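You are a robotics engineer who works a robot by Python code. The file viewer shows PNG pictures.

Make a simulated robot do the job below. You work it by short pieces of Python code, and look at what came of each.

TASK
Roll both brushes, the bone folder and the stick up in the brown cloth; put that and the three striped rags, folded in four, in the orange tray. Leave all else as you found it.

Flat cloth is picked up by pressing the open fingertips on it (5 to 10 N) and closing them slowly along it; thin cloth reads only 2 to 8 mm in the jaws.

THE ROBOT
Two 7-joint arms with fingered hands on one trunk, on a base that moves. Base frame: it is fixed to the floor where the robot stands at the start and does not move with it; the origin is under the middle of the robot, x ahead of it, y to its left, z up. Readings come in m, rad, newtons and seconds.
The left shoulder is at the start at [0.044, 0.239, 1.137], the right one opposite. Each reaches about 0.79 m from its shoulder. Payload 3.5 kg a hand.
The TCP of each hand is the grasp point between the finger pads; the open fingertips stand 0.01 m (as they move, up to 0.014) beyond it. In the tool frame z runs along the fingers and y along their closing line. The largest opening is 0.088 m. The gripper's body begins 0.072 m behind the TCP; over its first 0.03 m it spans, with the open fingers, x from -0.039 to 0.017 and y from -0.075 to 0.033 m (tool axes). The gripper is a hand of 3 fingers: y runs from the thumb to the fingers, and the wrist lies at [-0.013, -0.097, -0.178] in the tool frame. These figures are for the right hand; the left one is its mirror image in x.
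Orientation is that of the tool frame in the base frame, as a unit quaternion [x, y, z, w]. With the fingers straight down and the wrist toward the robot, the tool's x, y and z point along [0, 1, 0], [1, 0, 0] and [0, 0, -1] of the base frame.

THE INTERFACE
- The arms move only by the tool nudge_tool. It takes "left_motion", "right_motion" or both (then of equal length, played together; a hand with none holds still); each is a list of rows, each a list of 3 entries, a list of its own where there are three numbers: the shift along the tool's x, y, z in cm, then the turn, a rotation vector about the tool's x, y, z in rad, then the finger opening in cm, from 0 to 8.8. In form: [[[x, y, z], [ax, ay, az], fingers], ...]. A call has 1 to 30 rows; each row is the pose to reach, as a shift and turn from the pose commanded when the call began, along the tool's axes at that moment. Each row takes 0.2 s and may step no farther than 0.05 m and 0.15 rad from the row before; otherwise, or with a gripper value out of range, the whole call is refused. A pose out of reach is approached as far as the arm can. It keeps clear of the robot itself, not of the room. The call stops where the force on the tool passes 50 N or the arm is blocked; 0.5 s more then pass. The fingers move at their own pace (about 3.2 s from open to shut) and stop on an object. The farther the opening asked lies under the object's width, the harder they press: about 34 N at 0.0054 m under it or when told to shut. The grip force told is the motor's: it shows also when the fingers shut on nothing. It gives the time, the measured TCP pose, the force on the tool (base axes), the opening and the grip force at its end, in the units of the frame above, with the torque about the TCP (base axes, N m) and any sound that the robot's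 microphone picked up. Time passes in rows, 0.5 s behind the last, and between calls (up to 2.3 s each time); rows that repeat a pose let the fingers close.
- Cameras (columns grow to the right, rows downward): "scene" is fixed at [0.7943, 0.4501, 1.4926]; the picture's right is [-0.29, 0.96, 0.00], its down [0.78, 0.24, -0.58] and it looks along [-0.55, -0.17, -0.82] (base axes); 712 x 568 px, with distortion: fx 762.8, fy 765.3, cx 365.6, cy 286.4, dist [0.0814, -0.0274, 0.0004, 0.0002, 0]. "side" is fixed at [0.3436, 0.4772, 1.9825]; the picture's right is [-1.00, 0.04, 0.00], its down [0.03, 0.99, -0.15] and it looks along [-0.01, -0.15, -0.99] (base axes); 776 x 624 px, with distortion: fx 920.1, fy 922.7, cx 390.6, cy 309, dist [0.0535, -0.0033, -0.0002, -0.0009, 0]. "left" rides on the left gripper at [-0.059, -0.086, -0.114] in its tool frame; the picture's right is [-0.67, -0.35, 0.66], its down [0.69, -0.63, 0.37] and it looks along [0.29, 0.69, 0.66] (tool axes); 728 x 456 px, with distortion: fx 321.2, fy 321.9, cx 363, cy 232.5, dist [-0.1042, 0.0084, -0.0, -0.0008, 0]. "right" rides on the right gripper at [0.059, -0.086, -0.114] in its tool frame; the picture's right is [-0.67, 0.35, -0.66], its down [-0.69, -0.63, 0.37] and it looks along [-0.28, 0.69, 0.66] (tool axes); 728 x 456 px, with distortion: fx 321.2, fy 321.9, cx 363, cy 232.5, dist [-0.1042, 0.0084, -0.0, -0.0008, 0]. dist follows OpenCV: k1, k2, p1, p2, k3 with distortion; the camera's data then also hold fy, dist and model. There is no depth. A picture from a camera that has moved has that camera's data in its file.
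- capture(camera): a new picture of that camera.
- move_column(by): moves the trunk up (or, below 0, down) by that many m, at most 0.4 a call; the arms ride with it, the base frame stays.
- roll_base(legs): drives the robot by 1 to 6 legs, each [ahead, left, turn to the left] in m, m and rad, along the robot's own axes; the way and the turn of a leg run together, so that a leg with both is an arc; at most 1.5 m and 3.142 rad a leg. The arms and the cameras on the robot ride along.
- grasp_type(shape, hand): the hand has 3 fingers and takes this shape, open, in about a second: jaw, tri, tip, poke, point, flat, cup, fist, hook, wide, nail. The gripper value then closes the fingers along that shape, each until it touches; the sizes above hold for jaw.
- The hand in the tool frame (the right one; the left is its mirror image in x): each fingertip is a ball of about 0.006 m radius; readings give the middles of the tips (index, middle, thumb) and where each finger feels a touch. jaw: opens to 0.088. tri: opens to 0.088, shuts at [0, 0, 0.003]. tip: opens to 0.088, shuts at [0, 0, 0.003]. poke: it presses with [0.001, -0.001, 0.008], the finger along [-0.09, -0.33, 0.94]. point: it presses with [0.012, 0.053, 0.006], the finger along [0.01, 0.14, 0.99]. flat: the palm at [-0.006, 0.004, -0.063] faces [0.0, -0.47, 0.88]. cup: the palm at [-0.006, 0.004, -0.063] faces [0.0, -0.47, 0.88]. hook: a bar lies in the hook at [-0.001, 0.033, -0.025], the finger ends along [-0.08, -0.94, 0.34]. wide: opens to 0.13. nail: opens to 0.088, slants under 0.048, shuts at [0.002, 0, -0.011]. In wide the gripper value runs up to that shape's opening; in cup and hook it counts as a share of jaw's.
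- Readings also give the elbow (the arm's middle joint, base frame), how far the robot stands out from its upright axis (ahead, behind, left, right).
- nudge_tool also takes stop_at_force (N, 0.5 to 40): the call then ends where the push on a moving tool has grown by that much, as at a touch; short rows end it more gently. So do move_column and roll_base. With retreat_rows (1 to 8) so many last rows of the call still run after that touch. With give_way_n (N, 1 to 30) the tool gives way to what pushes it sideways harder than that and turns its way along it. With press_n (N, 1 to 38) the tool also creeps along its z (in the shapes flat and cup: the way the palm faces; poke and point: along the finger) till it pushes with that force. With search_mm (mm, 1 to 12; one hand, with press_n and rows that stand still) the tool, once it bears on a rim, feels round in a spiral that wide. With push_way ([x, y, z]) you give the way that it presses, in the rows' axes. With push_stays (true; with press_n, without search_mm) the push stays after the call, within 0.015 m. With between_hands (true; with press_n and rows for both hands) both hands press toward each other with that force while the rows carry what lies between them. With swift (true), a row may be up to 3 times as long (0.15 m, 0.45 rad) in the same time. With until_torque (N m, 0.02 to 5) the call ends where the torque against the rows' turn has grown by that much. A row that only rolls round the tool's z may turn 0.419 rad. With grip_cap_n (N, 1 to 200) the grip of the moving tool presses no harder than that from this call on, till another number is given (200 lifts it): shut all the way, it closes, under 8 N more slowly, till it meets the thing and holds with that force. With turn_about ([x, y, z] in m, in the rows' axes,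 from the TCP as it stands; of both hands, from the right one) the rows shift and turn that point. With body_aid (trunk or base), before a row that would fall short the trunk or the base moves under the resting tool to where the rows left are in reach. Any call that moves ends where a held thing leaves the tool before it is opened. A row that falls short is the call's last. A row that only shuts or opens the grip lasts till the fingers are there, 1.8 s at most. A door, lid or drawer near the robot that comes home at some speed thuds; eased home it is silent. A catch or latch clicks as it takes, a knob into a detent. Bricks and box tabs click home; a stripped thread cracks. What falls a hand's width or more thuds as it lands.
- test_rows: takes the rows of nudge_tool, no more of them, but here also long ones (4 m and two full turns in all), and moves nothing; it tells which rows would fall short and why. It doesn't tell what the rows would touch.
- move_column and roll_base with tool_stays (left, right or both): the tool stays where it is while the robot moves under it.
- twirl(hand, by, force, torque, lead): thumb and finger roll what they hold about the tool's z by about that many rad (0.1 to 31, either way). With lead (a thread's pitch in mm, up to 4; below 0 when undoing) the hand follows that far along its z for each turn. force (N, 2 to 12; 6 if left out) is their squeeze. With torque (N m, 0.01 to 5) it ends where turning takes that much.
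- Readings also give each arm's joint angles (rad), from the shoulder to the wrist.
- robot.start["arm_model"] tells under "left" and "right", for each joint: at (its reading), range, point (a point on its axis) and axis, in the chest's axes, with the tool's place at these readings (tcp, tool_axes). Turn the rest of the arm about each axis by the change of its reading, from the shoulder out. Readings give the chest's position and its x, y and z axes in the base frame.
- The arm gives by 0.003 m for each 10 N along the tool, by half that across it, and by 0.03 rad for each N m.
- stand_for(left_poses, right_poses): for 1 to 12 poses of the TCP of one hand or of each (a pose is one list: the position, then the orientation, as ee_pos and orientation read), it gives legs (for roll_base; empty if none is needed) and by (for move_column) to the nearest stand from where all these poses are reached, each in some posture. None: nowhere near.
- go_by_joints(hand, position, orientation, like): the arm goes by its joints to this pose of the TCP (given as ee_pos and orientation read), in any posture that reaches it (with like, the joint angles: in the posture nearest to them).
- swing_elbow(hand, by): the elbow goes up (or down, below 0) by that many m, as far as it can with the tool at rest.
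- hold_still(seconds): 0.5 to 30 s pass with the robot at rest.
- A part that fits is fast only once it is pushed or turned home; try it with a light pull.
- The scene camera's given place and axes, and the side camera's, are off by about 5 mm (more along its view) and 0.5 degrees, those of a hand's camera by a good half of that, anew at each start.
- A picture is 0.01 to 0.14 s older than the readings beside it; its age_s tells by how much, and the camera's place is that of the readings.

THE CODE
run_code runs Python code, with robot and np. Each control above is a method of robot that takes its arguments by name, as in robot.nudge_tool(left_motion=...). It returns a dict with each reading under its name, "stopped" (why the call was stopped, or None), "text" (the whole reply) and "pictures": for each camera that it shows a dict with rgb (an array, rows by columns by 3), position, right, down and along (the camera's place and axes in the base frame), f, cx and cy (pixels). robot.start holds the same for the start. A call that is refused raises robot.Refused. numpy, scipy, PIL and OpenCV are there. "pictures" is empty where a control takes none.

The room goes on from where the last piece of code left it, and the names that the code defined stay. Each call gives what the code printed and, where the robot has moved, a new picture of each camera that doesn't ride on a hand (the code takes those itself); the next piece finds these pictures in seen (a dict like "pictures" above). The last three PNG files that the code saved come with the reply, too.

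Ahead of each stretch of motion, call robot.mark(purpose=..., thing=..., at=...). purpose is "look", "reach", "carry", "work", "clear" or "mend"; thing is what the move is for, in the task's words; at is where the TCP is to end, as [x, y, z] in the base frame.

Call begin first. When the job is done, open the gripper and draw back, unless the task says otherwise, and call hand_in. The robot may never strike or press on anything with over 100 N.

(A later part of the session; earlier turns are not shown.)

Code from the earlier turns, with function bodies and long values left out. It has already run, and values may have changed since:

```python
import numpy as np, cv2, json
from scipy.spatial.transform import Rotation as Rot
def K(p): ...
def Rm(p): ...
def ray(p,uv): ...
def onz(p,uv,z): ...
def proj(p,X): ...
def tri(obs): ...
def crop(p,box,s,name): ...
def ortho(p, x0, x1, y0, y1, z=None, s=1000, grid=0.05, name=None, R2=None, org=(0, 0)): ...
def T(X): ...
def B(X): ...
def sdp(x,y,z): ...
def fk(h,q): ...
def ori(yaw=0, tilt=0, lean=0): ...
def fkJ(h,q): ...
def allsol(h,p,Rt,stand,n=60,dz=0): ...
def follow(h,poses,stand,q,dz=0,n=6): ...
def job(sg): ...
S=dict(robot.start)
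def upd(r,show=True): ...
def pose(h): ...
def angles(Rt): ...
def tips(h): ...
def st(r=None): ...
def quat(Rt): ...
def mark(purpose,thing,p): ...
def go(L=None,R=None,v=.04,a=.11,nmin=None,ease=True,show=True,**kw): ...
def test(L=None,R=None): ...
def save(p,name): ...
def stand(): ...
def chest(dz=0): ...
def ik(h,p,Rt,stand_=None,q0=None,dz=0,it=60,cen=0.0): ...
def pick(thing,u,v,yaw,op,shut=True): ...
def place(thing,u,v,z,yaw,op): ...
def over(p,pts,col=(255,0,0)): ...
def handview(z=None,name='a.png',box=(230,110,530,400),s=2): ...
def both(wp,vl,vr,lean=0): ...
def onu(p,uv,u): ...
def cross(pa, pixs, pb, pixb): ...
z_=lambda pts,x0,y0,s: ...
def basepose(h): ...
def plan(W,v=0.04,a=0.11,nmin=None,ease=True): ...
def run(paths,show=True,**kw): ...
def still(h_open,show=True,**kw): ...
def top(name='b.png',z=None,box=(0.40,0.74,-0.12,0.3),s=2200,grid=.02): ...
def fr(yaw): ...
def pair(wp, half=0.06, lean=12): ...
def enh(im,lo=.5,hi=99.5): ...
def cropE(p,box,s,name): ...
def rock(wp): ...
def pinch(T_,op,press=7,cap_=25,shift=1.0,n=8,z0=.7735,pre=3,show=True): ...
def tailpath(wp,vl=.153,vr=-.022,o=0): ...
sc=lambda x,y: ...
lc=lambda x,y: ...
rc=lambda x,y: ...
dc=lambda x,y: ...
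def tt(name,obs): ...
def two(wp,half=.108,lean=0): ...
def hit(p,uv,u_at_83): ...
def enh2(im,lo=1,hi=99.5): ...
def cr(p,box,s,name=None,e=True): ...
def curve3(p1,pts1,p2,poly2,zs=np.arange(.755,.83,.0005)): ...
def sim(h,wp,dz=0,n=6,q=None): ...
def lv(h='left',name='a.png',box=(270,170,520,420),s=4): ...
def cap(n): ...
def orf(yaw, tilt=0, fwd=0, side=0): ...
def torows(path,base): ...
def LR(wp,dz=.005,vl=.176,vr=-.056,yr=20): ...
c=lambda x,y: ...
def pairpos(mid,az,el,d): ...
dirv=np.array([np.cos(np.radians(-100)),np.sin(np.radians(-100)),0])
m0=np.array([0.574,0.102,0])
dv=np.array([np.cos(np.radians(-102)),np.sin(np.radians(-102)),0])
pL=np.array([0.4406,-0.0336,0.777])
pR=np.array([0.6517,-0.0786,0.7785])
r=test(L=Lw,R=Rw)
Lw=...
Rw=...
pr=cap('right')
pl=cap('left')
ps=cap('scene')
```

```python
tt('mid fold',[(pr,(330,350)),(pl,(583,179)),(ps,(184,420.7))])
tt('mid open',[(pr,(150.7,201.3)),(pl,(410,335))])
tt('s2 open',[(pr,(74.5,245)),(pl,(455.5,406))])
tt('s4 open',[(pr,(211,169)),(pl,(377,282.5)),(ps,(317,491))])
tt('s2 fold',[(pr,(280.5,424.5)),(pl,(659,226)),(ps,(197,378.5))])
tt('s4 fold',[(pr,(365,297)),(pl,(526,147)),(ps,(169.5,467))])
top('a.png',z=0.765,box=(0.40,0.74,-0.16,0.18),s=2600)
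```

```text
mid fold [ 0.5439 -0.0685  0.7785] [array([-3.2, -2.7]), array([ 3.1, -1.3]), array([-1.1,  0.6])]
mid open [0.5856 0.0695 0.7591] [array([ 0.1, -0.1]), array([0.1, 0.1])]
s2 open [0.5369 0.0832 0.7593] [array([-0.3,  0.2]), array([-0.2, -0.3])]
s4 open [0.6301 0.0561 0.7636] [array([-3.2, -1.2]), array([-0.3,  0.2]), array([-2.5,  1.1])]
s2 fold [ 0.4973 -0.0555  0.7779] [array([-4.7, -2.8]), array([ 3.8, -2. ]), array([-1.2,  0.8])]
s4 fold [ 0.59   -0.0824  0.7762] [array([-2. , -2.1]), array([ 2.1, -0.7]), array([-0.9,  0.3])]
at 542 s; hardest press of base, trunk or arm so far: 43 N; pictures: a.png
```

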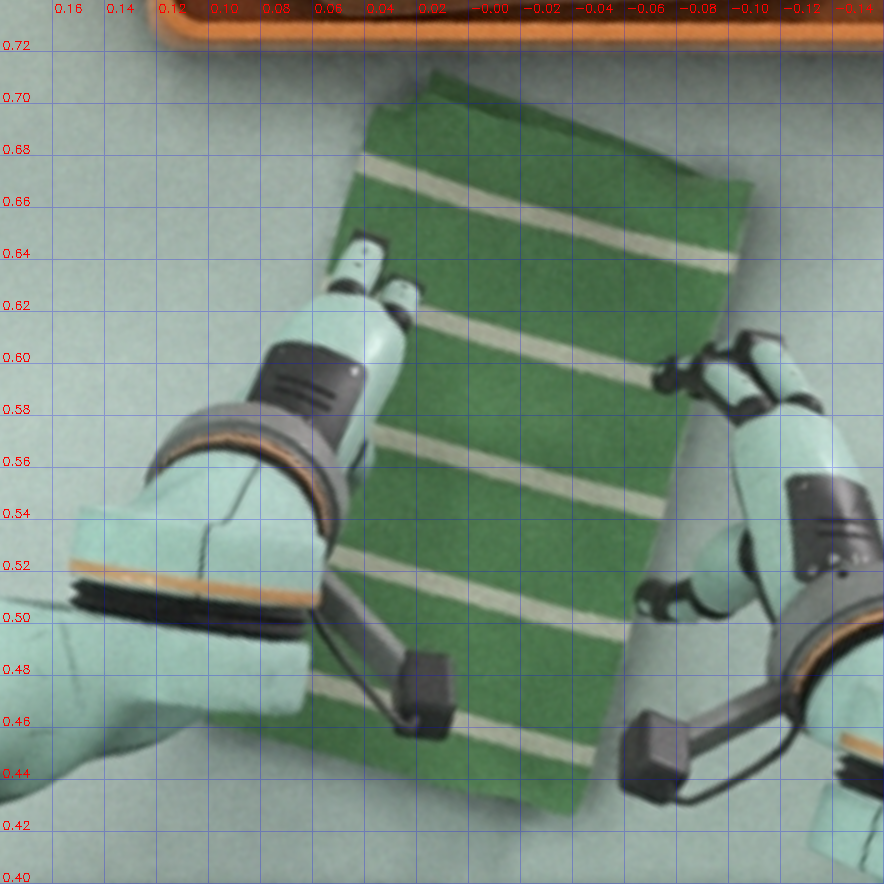

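```python
print(tips('left'));print(tips('right'))
Lw=[((0.5792,0.0494,0.80),ori(-20,2,15),0.066),((0.5792,0.0494,0.7745),ori(-20,2,15),0.066)]
Rw=[((0.5497,-0.0504,0.80),ori(-12,2,-15),0.066),((0.5497,-0.0504,0.7745),ori(-12,2,-15),0.066)]
r=test(L=Lw,R=Rw)
if 'every row' in r['text']:
    mark('reach','green rag, middle stripe',Rw[-1][0])
    go(L=Lw,R=Rw,v=0.02,show=False)
    r=still({'left':[0.066]*5,'right':[0.066]*5},press_n=7)
    print(tips('left'));print(tips('right'))
    print(r['text'][:1500])
    pr=cap('right');pl=cap('left');ps=cap('scene')
    cr(pr,(0,0,728,456),1.5,'a.png'); cr(pl,(0,0,728,456),1.5,'b.png'); cr(ps,(100,230,450,568),3,'c.png')
```

```text
[[0.6131 0.0426 0.8284]
 [0.6169 0.0554 0.825 ]
 [0.5405 0.0749 0.8281]]
[[ 0.5874 -0.0567  0.8289]
 [ 0.5854 -0.0694  0.8258]
 [ 0.5088 -0.0521  0.8276]]
every row is in reach
left fingertips at the last pose, as now bent (base frame): [[0.545, 0.286, 0.774], [0.543, 0.299, 0.77], [0.466, 0.284, 0.771]]
right fingertips at the last pose, as now bent (base frame): [[0.557, 0.199, 0.774], [0.56, 0.186, 0.771], [0.481, 0.176, 0.771]]
t 544.8 stopped: None []
  l [0.579  0.0495 0.7735] [-19.7   2.2  14.8] w 0.0672 g 0.1 F [0.  1.  8.3] q [ 0.68  0.48 -1.07  1.6   0.61 -0.98  1.28]
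  r [ 0.5495 -0.0495  0.7712] [-11.8   1.9 -14.7] w 0.0648 g 0.1 F [-1.5 -1.5  7.4] q [ 0.17  0.32 -0.62  1.86  0.26 -1.35  1.45]
[[0.6143 0.0311 0.7734]
 [0.6179 0.0429 0.7698]
 [0.5408 0.062  0.7691]]
[[ 0.5886 -0.0521  0.7712]
 [ 0.5859 -0.0646  0.7677]
 [ 0.5106 -0.0421  0.7676]]
t: 544.8
left_ee_pos: [0.505, 0.2876, 0.7735]
left_orientation: [0.671, 0.73, -0.073, 0.108]
left_contact_force: [-0.4, 0.9, 8.3]
left_mean force: [-0.39, 0.03, 5.11]
left_ft_torque: [0.09, -0.1, 0.11]
left_gripper_width: 0.0672
left_finger_force: 0.1
left_shape: jaw
left_fingertips: [[-0.0048, 0.0393, 0.0029], [0.008, 0.0386, 0.0032], [-0.0003, -0.0404, 0.003]]
left_joint angles: [0.677, 0.476, -1.07, 1.599, 0.609, -0.981, 1.278]
left_elbow: [0.164, 0.496, 0.989]
right_ee_pos: [0.5196, 0.1854, 0.7712]
right_orientation: [0.616, 0.777, 0.093, -0.09]
right_contact_force: [-0.7, -2.0, 7.4]
right_mean force: [-0.91, -1.32, 3.63]
right_ft_torque: [0.16, -0.04, 0.08]
right_gripper_width: 0.0648
right_finger_force: 0.1
right_shape: jaw
right_fingertips: [[0.0049, 0.0388, 0.0026], [-0.0083, 0.0386, 0.0028], [-0.0013, -0.0397, 0.002]]
right_joint angles: [0.169, 0.321, -0.616, 1.857, 0.265, -1.349, 1.452]
right_elbow: [0.307, -0.153, 0.92]
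left joints allow a turn about the tool's z of: [0.524, -1.396]
right joints allow a turn about the tool's z of: [0.698, -5.934]
trunk travel left (down, up): [-0.285, 0.17]
robot x, y, heading: [0.0952, 0.0971, 0.43]
stands out: [0.52, 0.26, 0.4, 0.39]
chest position: [0.0892, 0.0965, 1.2097]
chest axes: [[0.9058, 0.4163, -0.0781], [-0.4176, 0.9086, -0.0002], [0.0709, 0.0328, 0.9969]]
hardest press of base, trunk or arm so far: 43 N
stops so far: 1
at 545 s; hardest press of base, trunk or arm so far: 43 N; pictures: scene, side, a.png, b.png, c.png
```

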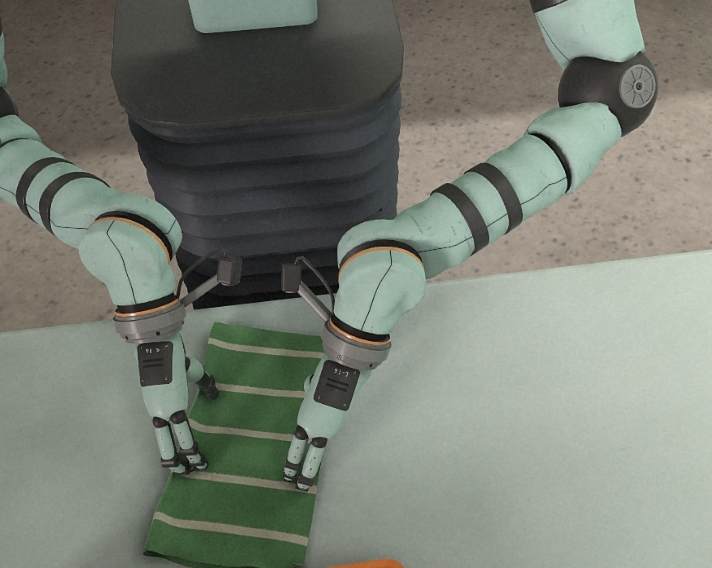

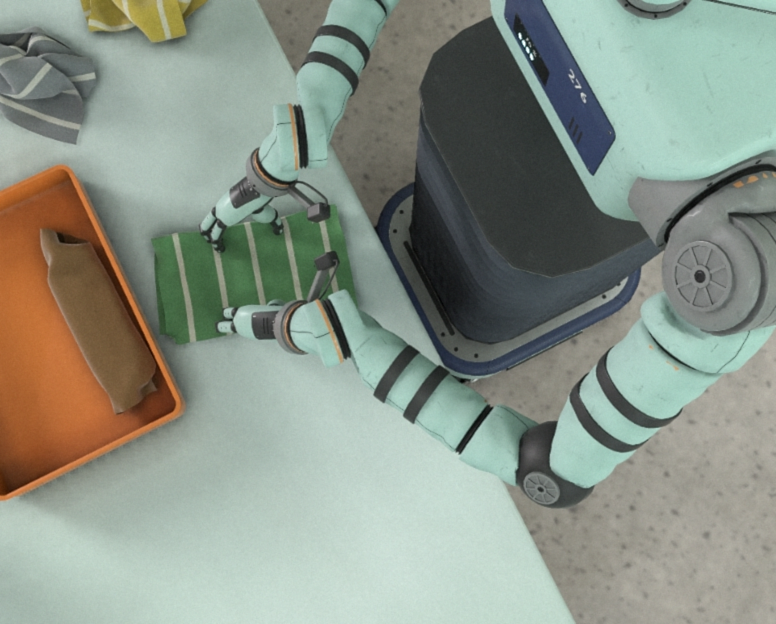

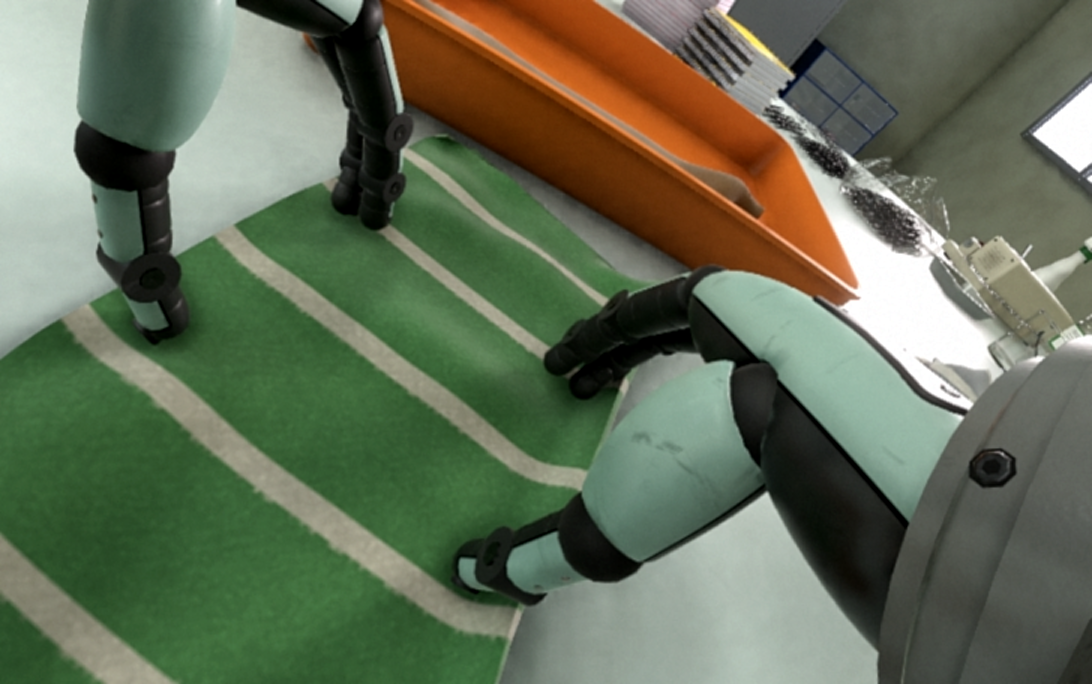

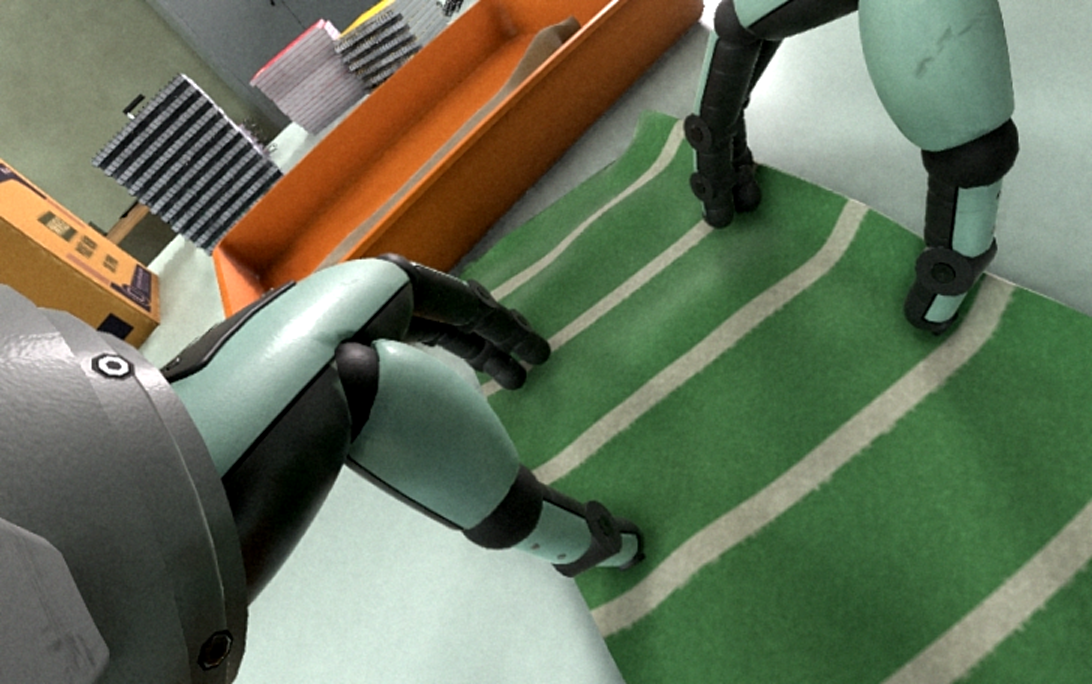

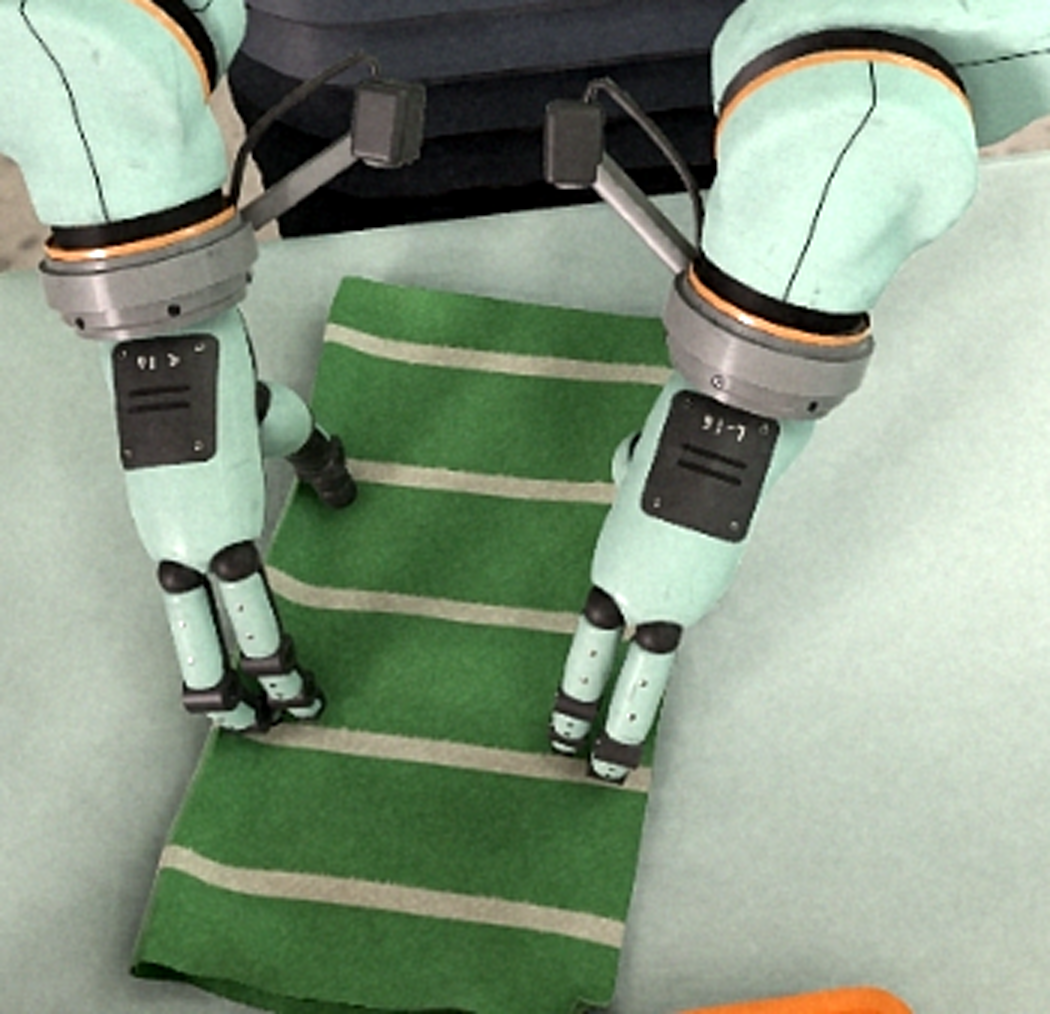

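```python
mark('work','green rag',(0.5495,-0.0495,0.7712))
seq=list(np.linspace(0.060,0,11))+[0]
r=still({'left':seq,'right':seq},grip_cap_n=28)
pr=cap('right');pl=cap('left');ps=cap('scene')
cr(pr,(0,0,728,456),1.5,'a.png'); cr(pl,(0,0,728,456),1.5,'b.png'); cr(ps,(100,230,450,568),3,'c.png')
```

```text
t 551.6 stopped: None []
  l [0.5794 0.049  0.7731] [-19.8   2.   15. ] w 0.0066 g 28.3 F [-1.  -1.7  5.1] q [ 0.68  0.48 -1.07  1.6   0.61 -0.98  1.27]
  r [ 0.5503 -0.0488  0.7724] [-11.8   2.  -14.9] w 0.008 g 28.7 F [0.9 1.2 8.5] q [ 0.17  0.32 -0.61  1.86  0.27 -1.35  1.45]
at 552 s; hardest press of base, trunk or arm so far: 43 N; pictures: scene, side, a.png, b.png, c.png
```

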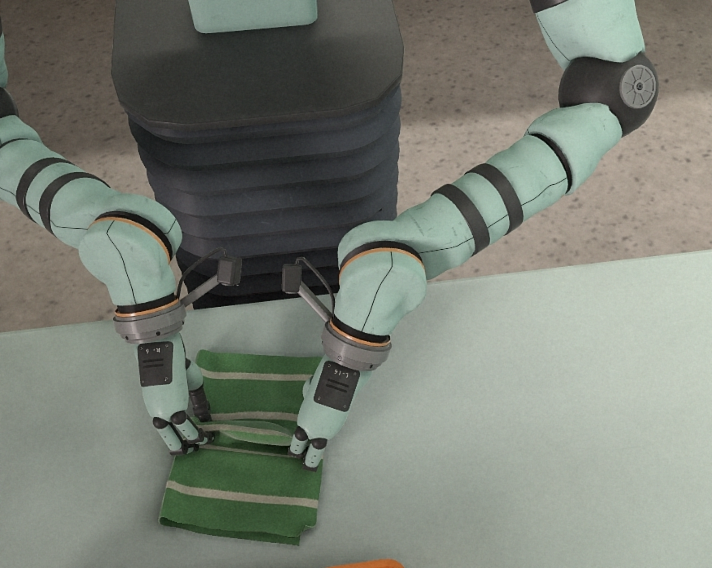

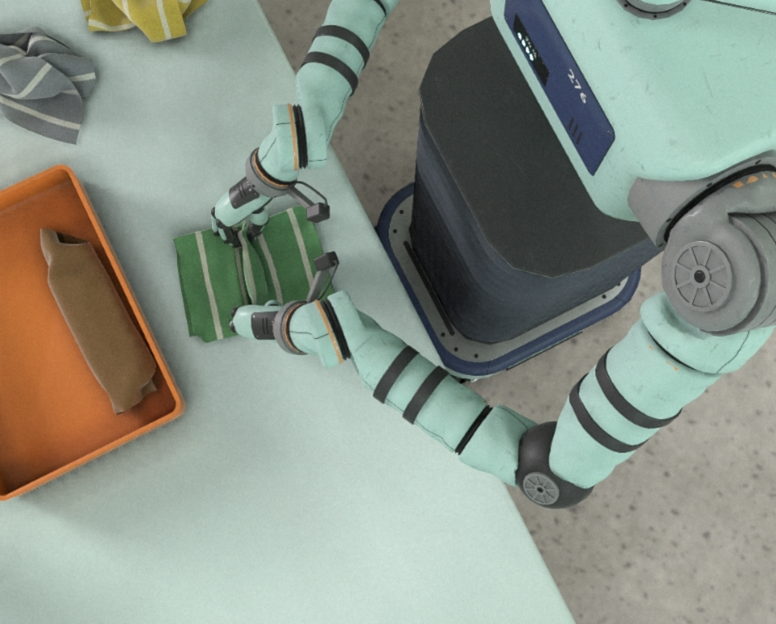

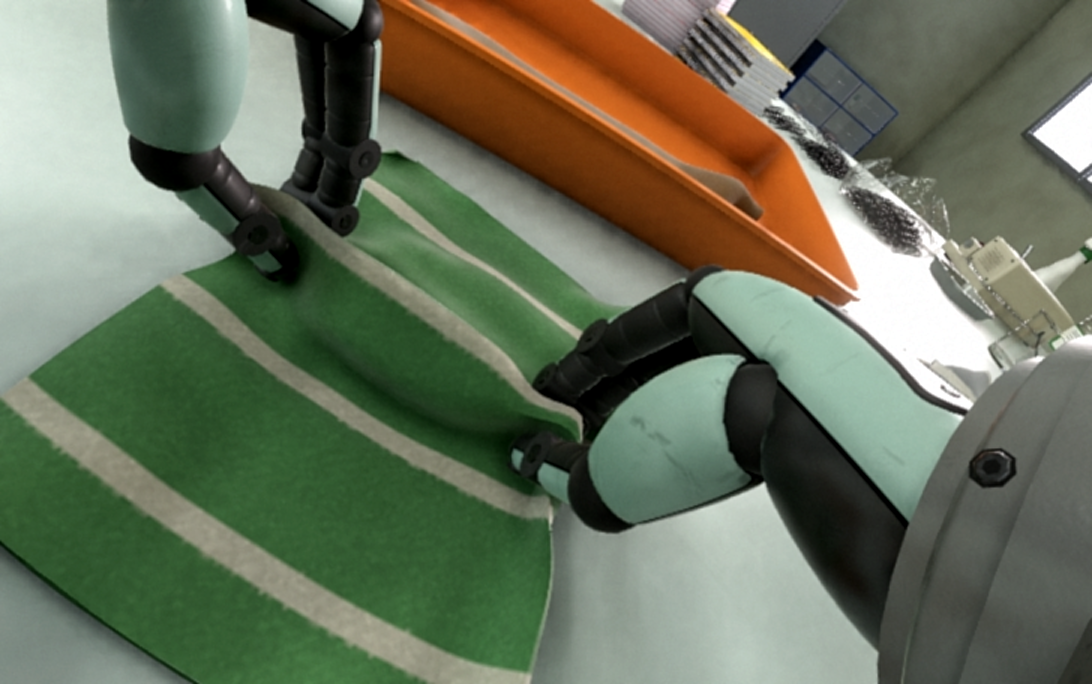

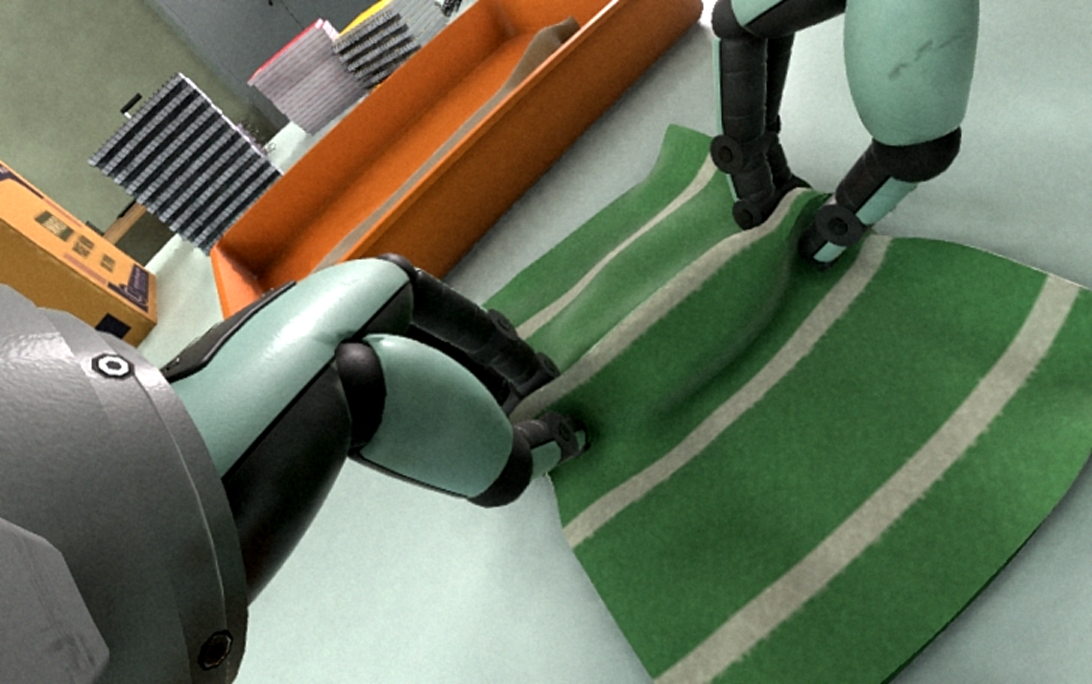

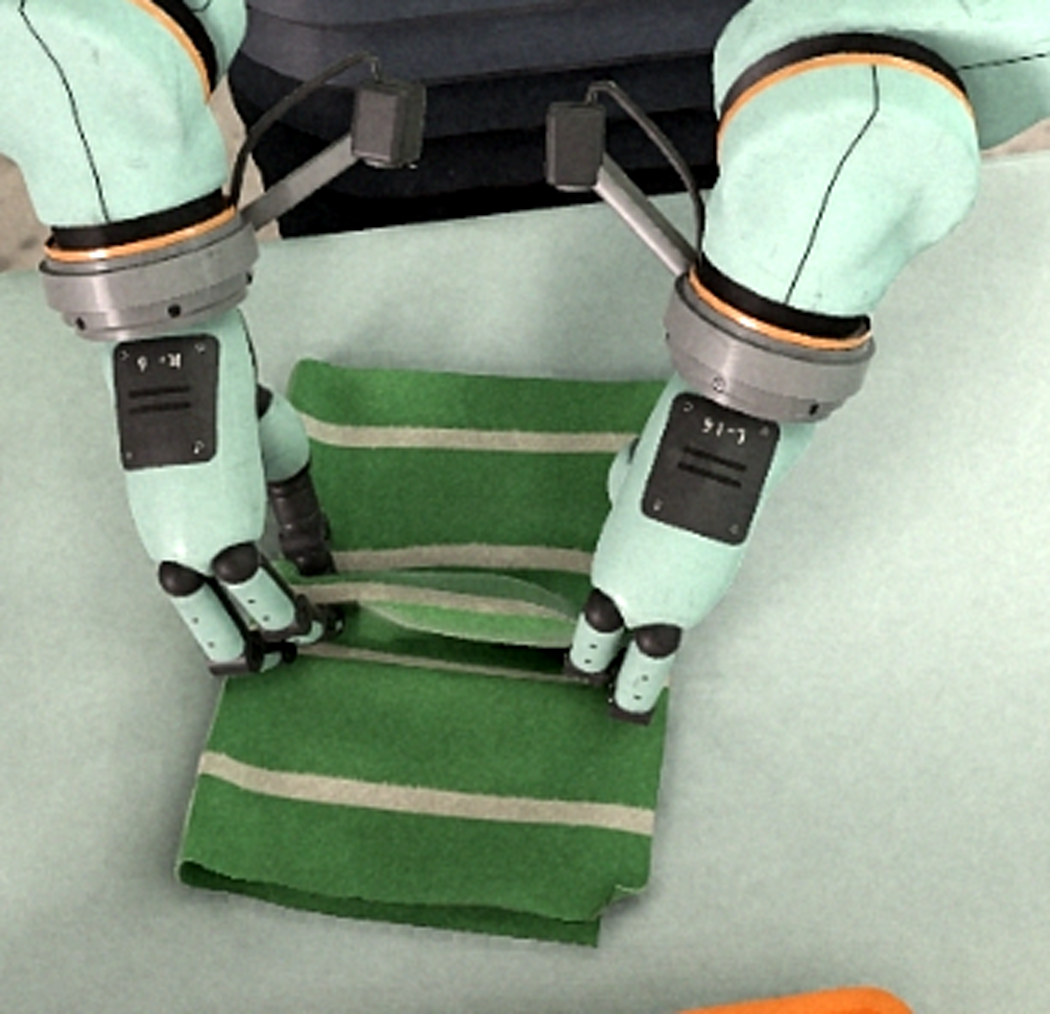

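```python
def pair(mid,az,tilt,d=0.104,lean=15,splay=4,op=0):
    # hands side by side facing azimuth az; returns (left wp, right wp)
    e=np.array([-np.sin(np.radians(az)),np.cos(np.radians(az)),0])
    Rz=lambda a: Rot.from_euler('z',a,degrees=True).as_matrix()
    Ry=lambda a: Rot.from_euler('y',-a,degrees=True).as_matrix()
    return ((np.array(mid)+e*d/2,Rz(az)@Ry(tilt)@ori(-splay,0,lean),op),(np.array(mid)-e*d/2,Rz(az)@Ry(tilt)@ori(splay,0,-lean),op))
from scipy.spatial.transform import Rotation as Rot
print(np.round(pair((0,0,0),-16,2)[0][1]-ori(-20,2,15),3))
W=[pair((0.565,0.0,0.81),-16,2,d=0.103),pair((0.575,0.003,0.885),-13,8),pair((0.66,0.015,0.935),-5,24),pair((0.80,0.028,0.94),0,40)]
Lw=[w[0] for w in W];Rw=[w[1] for w in W]
r=test(L=Lw,R=Rw)
if 'every row' in r['text']:
    mark('carry','green rag',Rw[-1][0])
    go(L=Lw,R=Rw,v=0.025,a=0.1)
    print(T(S['left_elbow']),T(S['right_elbow']))
    pr=cap('right');pl=cap('left');pd=cap('side');ps=cap('scene')
    cr(pr,(0,0,728,456),1.5,'a.png'); cr(pl,(0,0,728,456),1.5,'b.png'); cr(pd,(0,200,250,450),4,'c.png')
```

```text
[[ 0.    -0.     0.001]
 [ 0.001 -0.     0.002]
 [ 0.002 -0.    -0.001]]
every row is in reach
left fingertips at the last pose, as now bent (base frame): [[0.703, 0.405, 0.943], [0.698, 0.418, 0.94], [0.692, 0.404, 0.937]]
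right fingertips at the last pose, as now bent (base frame): [[0.74, 0.322, 0.942], [0.749, 0.311, 0.941], [0.734, 0.312, 0.935]]
t 555.6 stopped: None []
  l [0.8003 0.0792 0.9379] [-5.3 39.9 11.9] w 0.0018 g 27.4 F [-0.  -1.3  1.9] q [ 0.89  0.38 -0.85  1.27 -0.16 -0.71  1.59]
  r [ 0.8006 -0.0252  0.9371] [  4.9  39.6 -11.8] w 0.0056 g 28.1 F [-4.4  1.7  1.8] q [ 0.75  0.36 -0.59  1.33 -0.06 -0.61  1.21]
[0.4099 0.3416 1.028 ] [ 0.3801 -0.2504  0.999 ]
at 557 s; hardest press of base, trunk or arm so far: 43 N; pictures: scene, side, a.png, b.png, c.png
```

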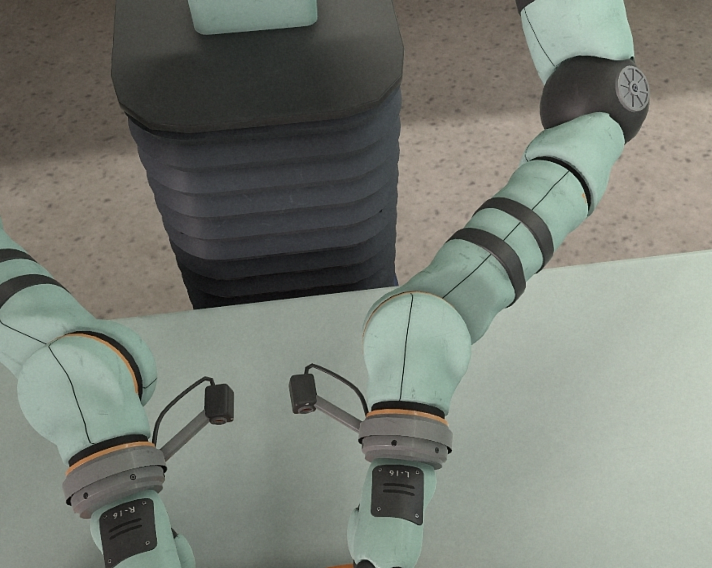

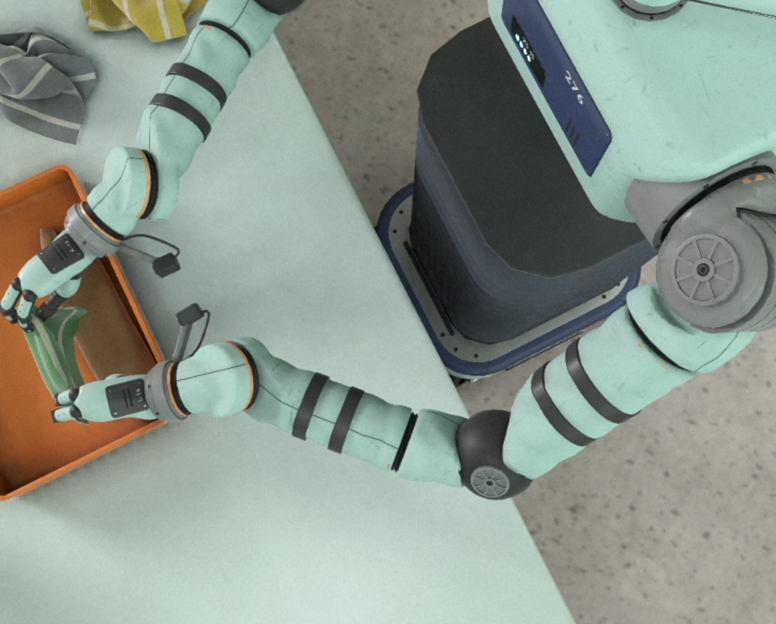

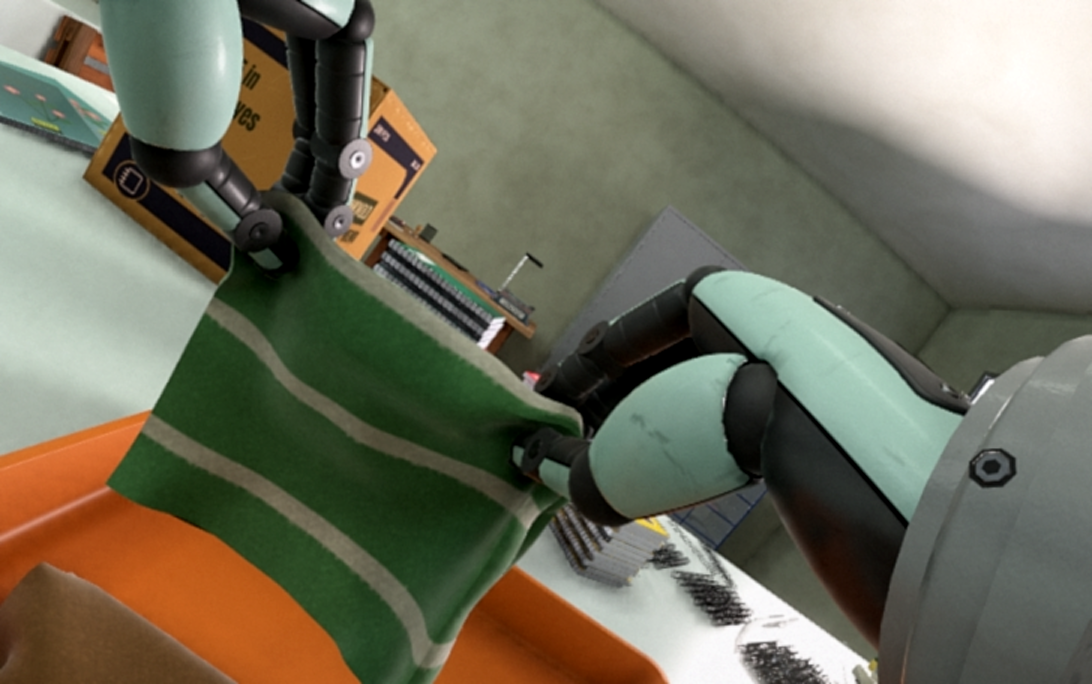

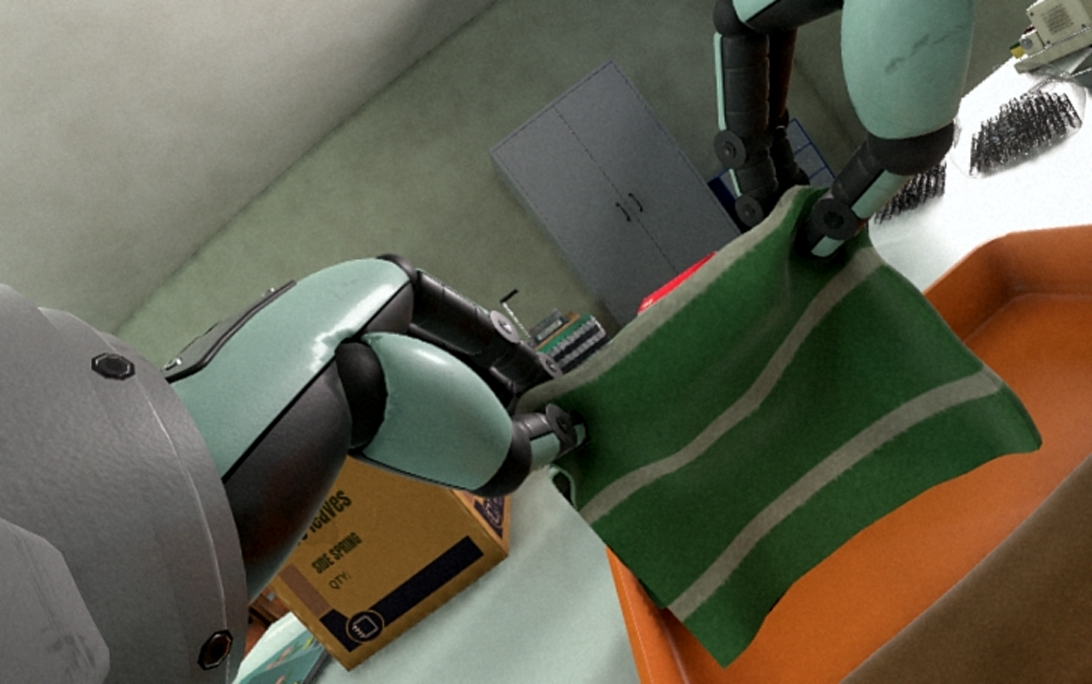

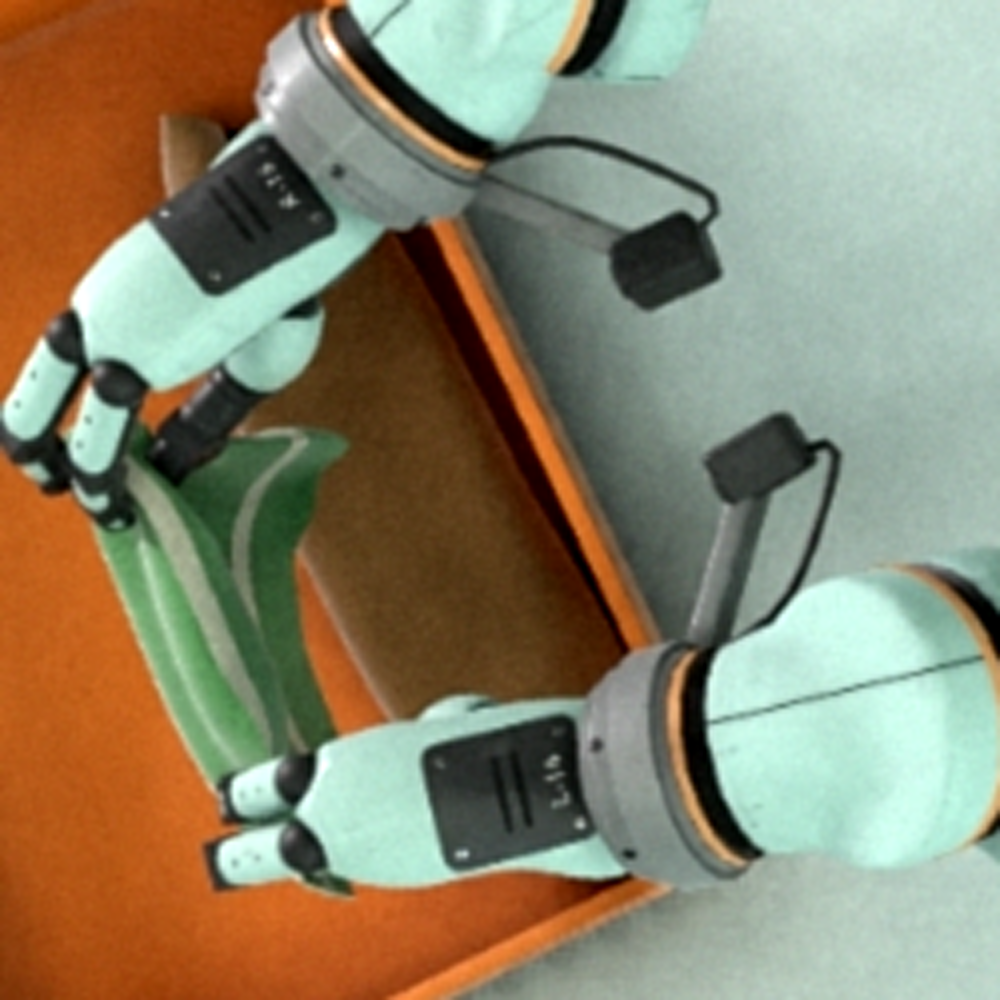

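```python
tt('BL',[(pr,(72,322.7)),(pl,(482,444))])
tt('BR',[(pl,(693,300)),(pd,(86,311))])
tt('s1 R',[(pl,(662,252)),(pr,(288,441)),(pd,(76,308))])
tt('s1 L',[(pl,(451,408)),(pr,(97,283))])
print(chest())
am=robot.start['arm_model']
print({k:(v if k!='joints' else len(v)) for k,v in am['left'].items()} if isinstance(am['left'],dict) else type(am['left']))
print(S['chest position'] if 'chest position' in S else list(S.keys()))
```

```text
BL [0.8044 0.0871 0.8277] [array([ 1.6, -1.7]), array([1.4, 1.9])]
BR [ 0.7663 -0.0318  0.8554] [array([ 2.4, -1.2]), array([-0.1,  0.9])]
s1 R [ 0.7705 -0.034   0.8801] [array([ 8.2, -1.8]), array([-3. , -4.3]), array([-0.9,  0.8])]
s1 L [0.8105 0.0888 0.8539] [array([1.7, 2.1]), array([ 1.8, -2.1])]
(array([0.1245, 0.0499, 1.2094]), array([[ 0.9967,  0.0017,  0.0809],
       [-0.0017,  1.    , -0.0002],
       [-0.0809,  0.0001,  0.9967]]))
{'at': [-0.69342, 1.34094, 0.82746, 2.29476, 1.60326, -1.20951, 0.7751], 'range': [[-1.15192, 2.96706], [-0.40143, 2.56563], [-2.56563, 2.56563], [0.03491, 2.51327], [-2.86234, 2.86234], [-2.86234, 2.86234], [-3.00197, 3.00197]], 'point': [[0.0375, 0.1709, 0.0012], [0.0247, 0.2369, 0.0057], [-0.0044, 0.3218, -0.0047], [-0.0458, 0.5296, -0.0242], [0.048, 0.5227, -0.0051], [0.2244, 0.4511, 0.0339], [0.2641, 0.4512, -0.0042]], 'axis': [[0.0009, -0.9548, -0.2973], [0.7703, 0.1902, -0.6087], [0.323, -0.9394, 0.1152], [0.195, -0.0531, -0.9794], [-0.9077, 0.3684, -0.2007], [-0.781, -0.6175, -0.0933], [-0.7215, -0.0021, 0.6924]], 'slides': [False, False, False, False, False, False, False], 'tcp': [0.3484, 0.4389, -0.1263], 'tool_axes': [[0.0009, 1.0, 0.004], [0.9872, -0.0015, 0.1595], [0.1595, 0.0038, -0.9872]]}
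[0.0921, 0.0975, 1.2094]
at 557 s; hardest press of base, trunk or arm so far: 43 N; pictures: none, as the robot has not moved
```

```python
mark('carry','green rag',(0.83,-0.045,0.937))
r=robot.roll_base(legs=[[0.03,-0.02,0]]); upd(r); print(r['stopped']); st()
print(T([r['robot x, y, heading'][0],r['robot x, y, heading'][1],0]),r['robot x, y, heading'][2])
r=robot.move_column(by=-0.10,tool_stays='both'); upd(r); print(r['stopped']); st()
print(chest()[0],T(S['left_elbow']),T(S['right_elbow']))
for u in (0.93,0.945,0.96):
    W=[pair((u-0.03,0.025,0.925),0,46),pair((u,0.028,0.88),0,50)]
    r=robot.test_rows(**{k:v for k,v in zip(['left_motion','right_motion'],[None,None]) if v}) if False else test(L=[w[0] for w in W],R=[w[1] for w in W])
```

```text
t 558.0 stopped: None []
  l [0.8319 0.0589 0.9365] [-5.5 39.6 11.4] w 0.0018 g 27.7 F [ 0.5 -1.3  1.8] q [ 0.89  0.38 -0.85  1.27 -0.15 -0.71  1.59]
  r [ 0.8318 -0.0446  0.9353] [  4.9  39.5 -12. ] w 0.0056 g 28.0 F [-2.   2.1  0.7] q [ 0.74  0.35 -0.59  1.33 -0.06 -0.61  1.21]
None
  l [0.8319 0.0589 0.9365] [-5.5 39.6 11.4] w 0.0018 g 27.7 F [ 0.5 -1.3  1.8] q [ 0.89  0.38 -0.85  1.27 -0.15 -0.71  1.59]
  r [ 0.8318 -0.0446  0.9353] [  4.9  39.5 -12. ] w 0.0056 g 28.0 F [-2.   2.1  0.7] q [ 0.74  0.35 -0.59  1.33 -0.06 -0.61  1.21]
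[0.1571 0.03   0.    ] 0.433
t 560.7 stopped: None []
  l [0.8302 0.0602 0.9387] [-5.5 39.9 11.5] w 0.0018 g 28.1 F [ 0.8 -1.9  1. ] q [ 1.05  0.53 -0.75  1.66  0.23 -1.08  1.46]
  r [ 0.8302 -0.0438  0.938 ] [  4.8  39.7 -11.9] w 0.0056 g 28.0 F [-1.   1.7  0.1] q [ 0.89  0.48 -0.51  1.71  0.28 -1.02  1.17]
None
  l [0.8302 0.0602 0.9387] [-5.5 39.9 11.5] w 0.0018 g 28.1 F [ 0.8 -1.9  1. ] q [ 1.05  0.53 -0.75  1.66  0.23 -1.08  1.46]
  r [ 0.8302 -0.0438  0.938 ] [  4.8  39.7 -11.9] w 0.0056 g 28.0 F [-1.   1.7  0.1] q [ 0.89  0.48 -0.51  1.71  0.28 -1.02  1.17]
[0.1889 0.0308 1.106 ] [0.4861 0.3539 0.947 ] [ 0.4549 -0.2959  0.91  ]
every row is in reach
left fingertips at the last pose, as now bent (base frame): [[0.821, 0.46, 0.885], [0.812, 0.472, 0.88], [0.811, 0.459, 0.879]]
right fingertips at the last pose, as now bent (base frame): [[0.858, 0.377, 0.885], [0.868, 0.365, 0.883], [0.852, 0.368, 0.877]]
every row is in reach
left fingertips at the last pose, as now bent (base frame): [[0.835, 0.466, 0.885], [0.826, 0.478, 0.88], [0.824, 0.465, 0.879]]
right fingertips at the last pose, as now bent (base frame): [[0.872, 0.383, 0.885], [0.881, 0.371, 0.883], [0.866, 0.374, 0.877]]
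every row is in reach
left fingertips at the last pose, as now bent (base frame): [[0.848, 0.472, 0.885], [0.84, 0.485, 0.88], [0.838, 0.472, 0.878]]
right fingertips at the last pose, as now bent (base frame): [[0.885, 0.389, 0.885], [0.895, 0.378, 0.883], [0.88, 0.381, 0.877]]
at 561 s; hardest press of base, trunk or arm so far: 43 N; pictures: scene, side
```

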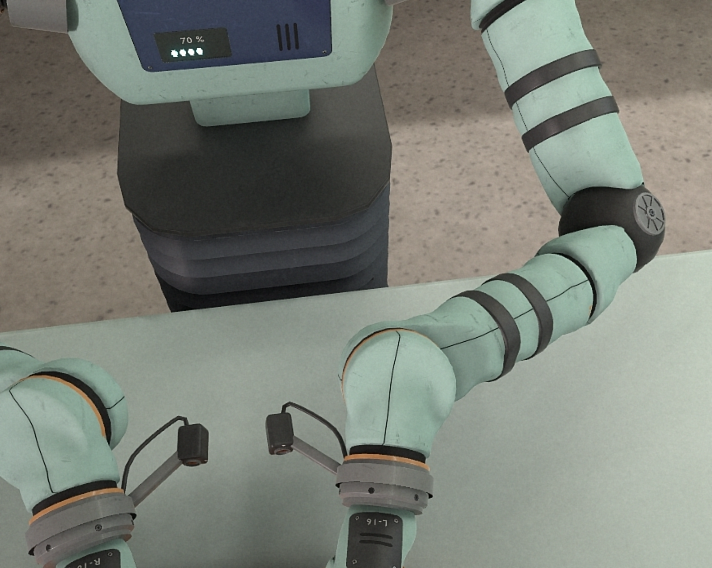

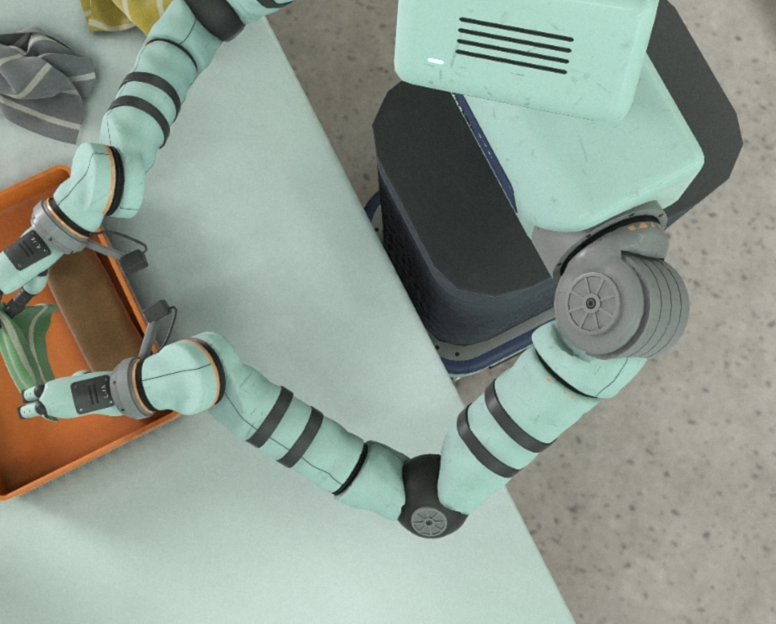

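```python
import io,contextlib
def ok(L=None,R=None):
    with contextlib.redirect_stdout(io.StringIO()):
        r=test(L=L,R=R)
    return 'every row' in r['text'], r['text']
for u,z,tl in [(0.975,0.89,48),(0.99,0.89,48),(1.0,0.89,48),(1.0,0.92,50),(1.015,0.92,50)]:
    W=[pair((u-0.04,0.025,0.935),0,46),pair((u,0.028,z),0,tl)]
    o,t=ok([w[0] for w in W],[w[1] for w in W]); print(u,z,tl,o,'' if o else t[:260].replace('\n',' | '))
pr=cap('right');pl=cap('left')
cr(pr,(0,0,728,456),1.5,'a.png'); cr(pl,(0,0,728,456),1.5,'b.png')
```

```text
0.975 0.89 48 True 
0.99 0.89 48 False left hand would fall short: row 2 (row 2: the arm is stretched; short by 0.014 m and 0.0 rad; the last pose is in reach with the trunk moved by -0.1 m; with body_aid the robot looks for a place from which the rows are in reach) | right hand would fall short: row
1.0 0.89 48 False left hand would fall short: row 2 (row 2: the arm is stretched; short by 0.024 m and 0.017 rad; the last pose is in reach with the trunk moved by -0.1 m; with body_aid the robot looks for a place from which the rows are in reach) | right hand would fall short: r
1.0 0.92 50 False left hand would fall short: row 2 (row 2: the arm is stretched; short by 0.01 m and 0.017 rad; the last pose is in reach with the trunk moved by -0.1 m; with body_aid the robot looks for a place from which the rows are in reach) | right hand would fall short: ro
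1.015 0.92 50 False left hand would fall short: row 2 (row 2: the arm is stretched; short by 0.027 m and 0.052 rad; the last pose is in reach with the trunk moved by -0.1 m; with body_aid the robot looks for a place from which the rows are in reach) | right hand would fall short: r
at 561 s; hardest press of base, trunk or arm so far: 43 N; pictures: scene, side, a.png, b.png
```

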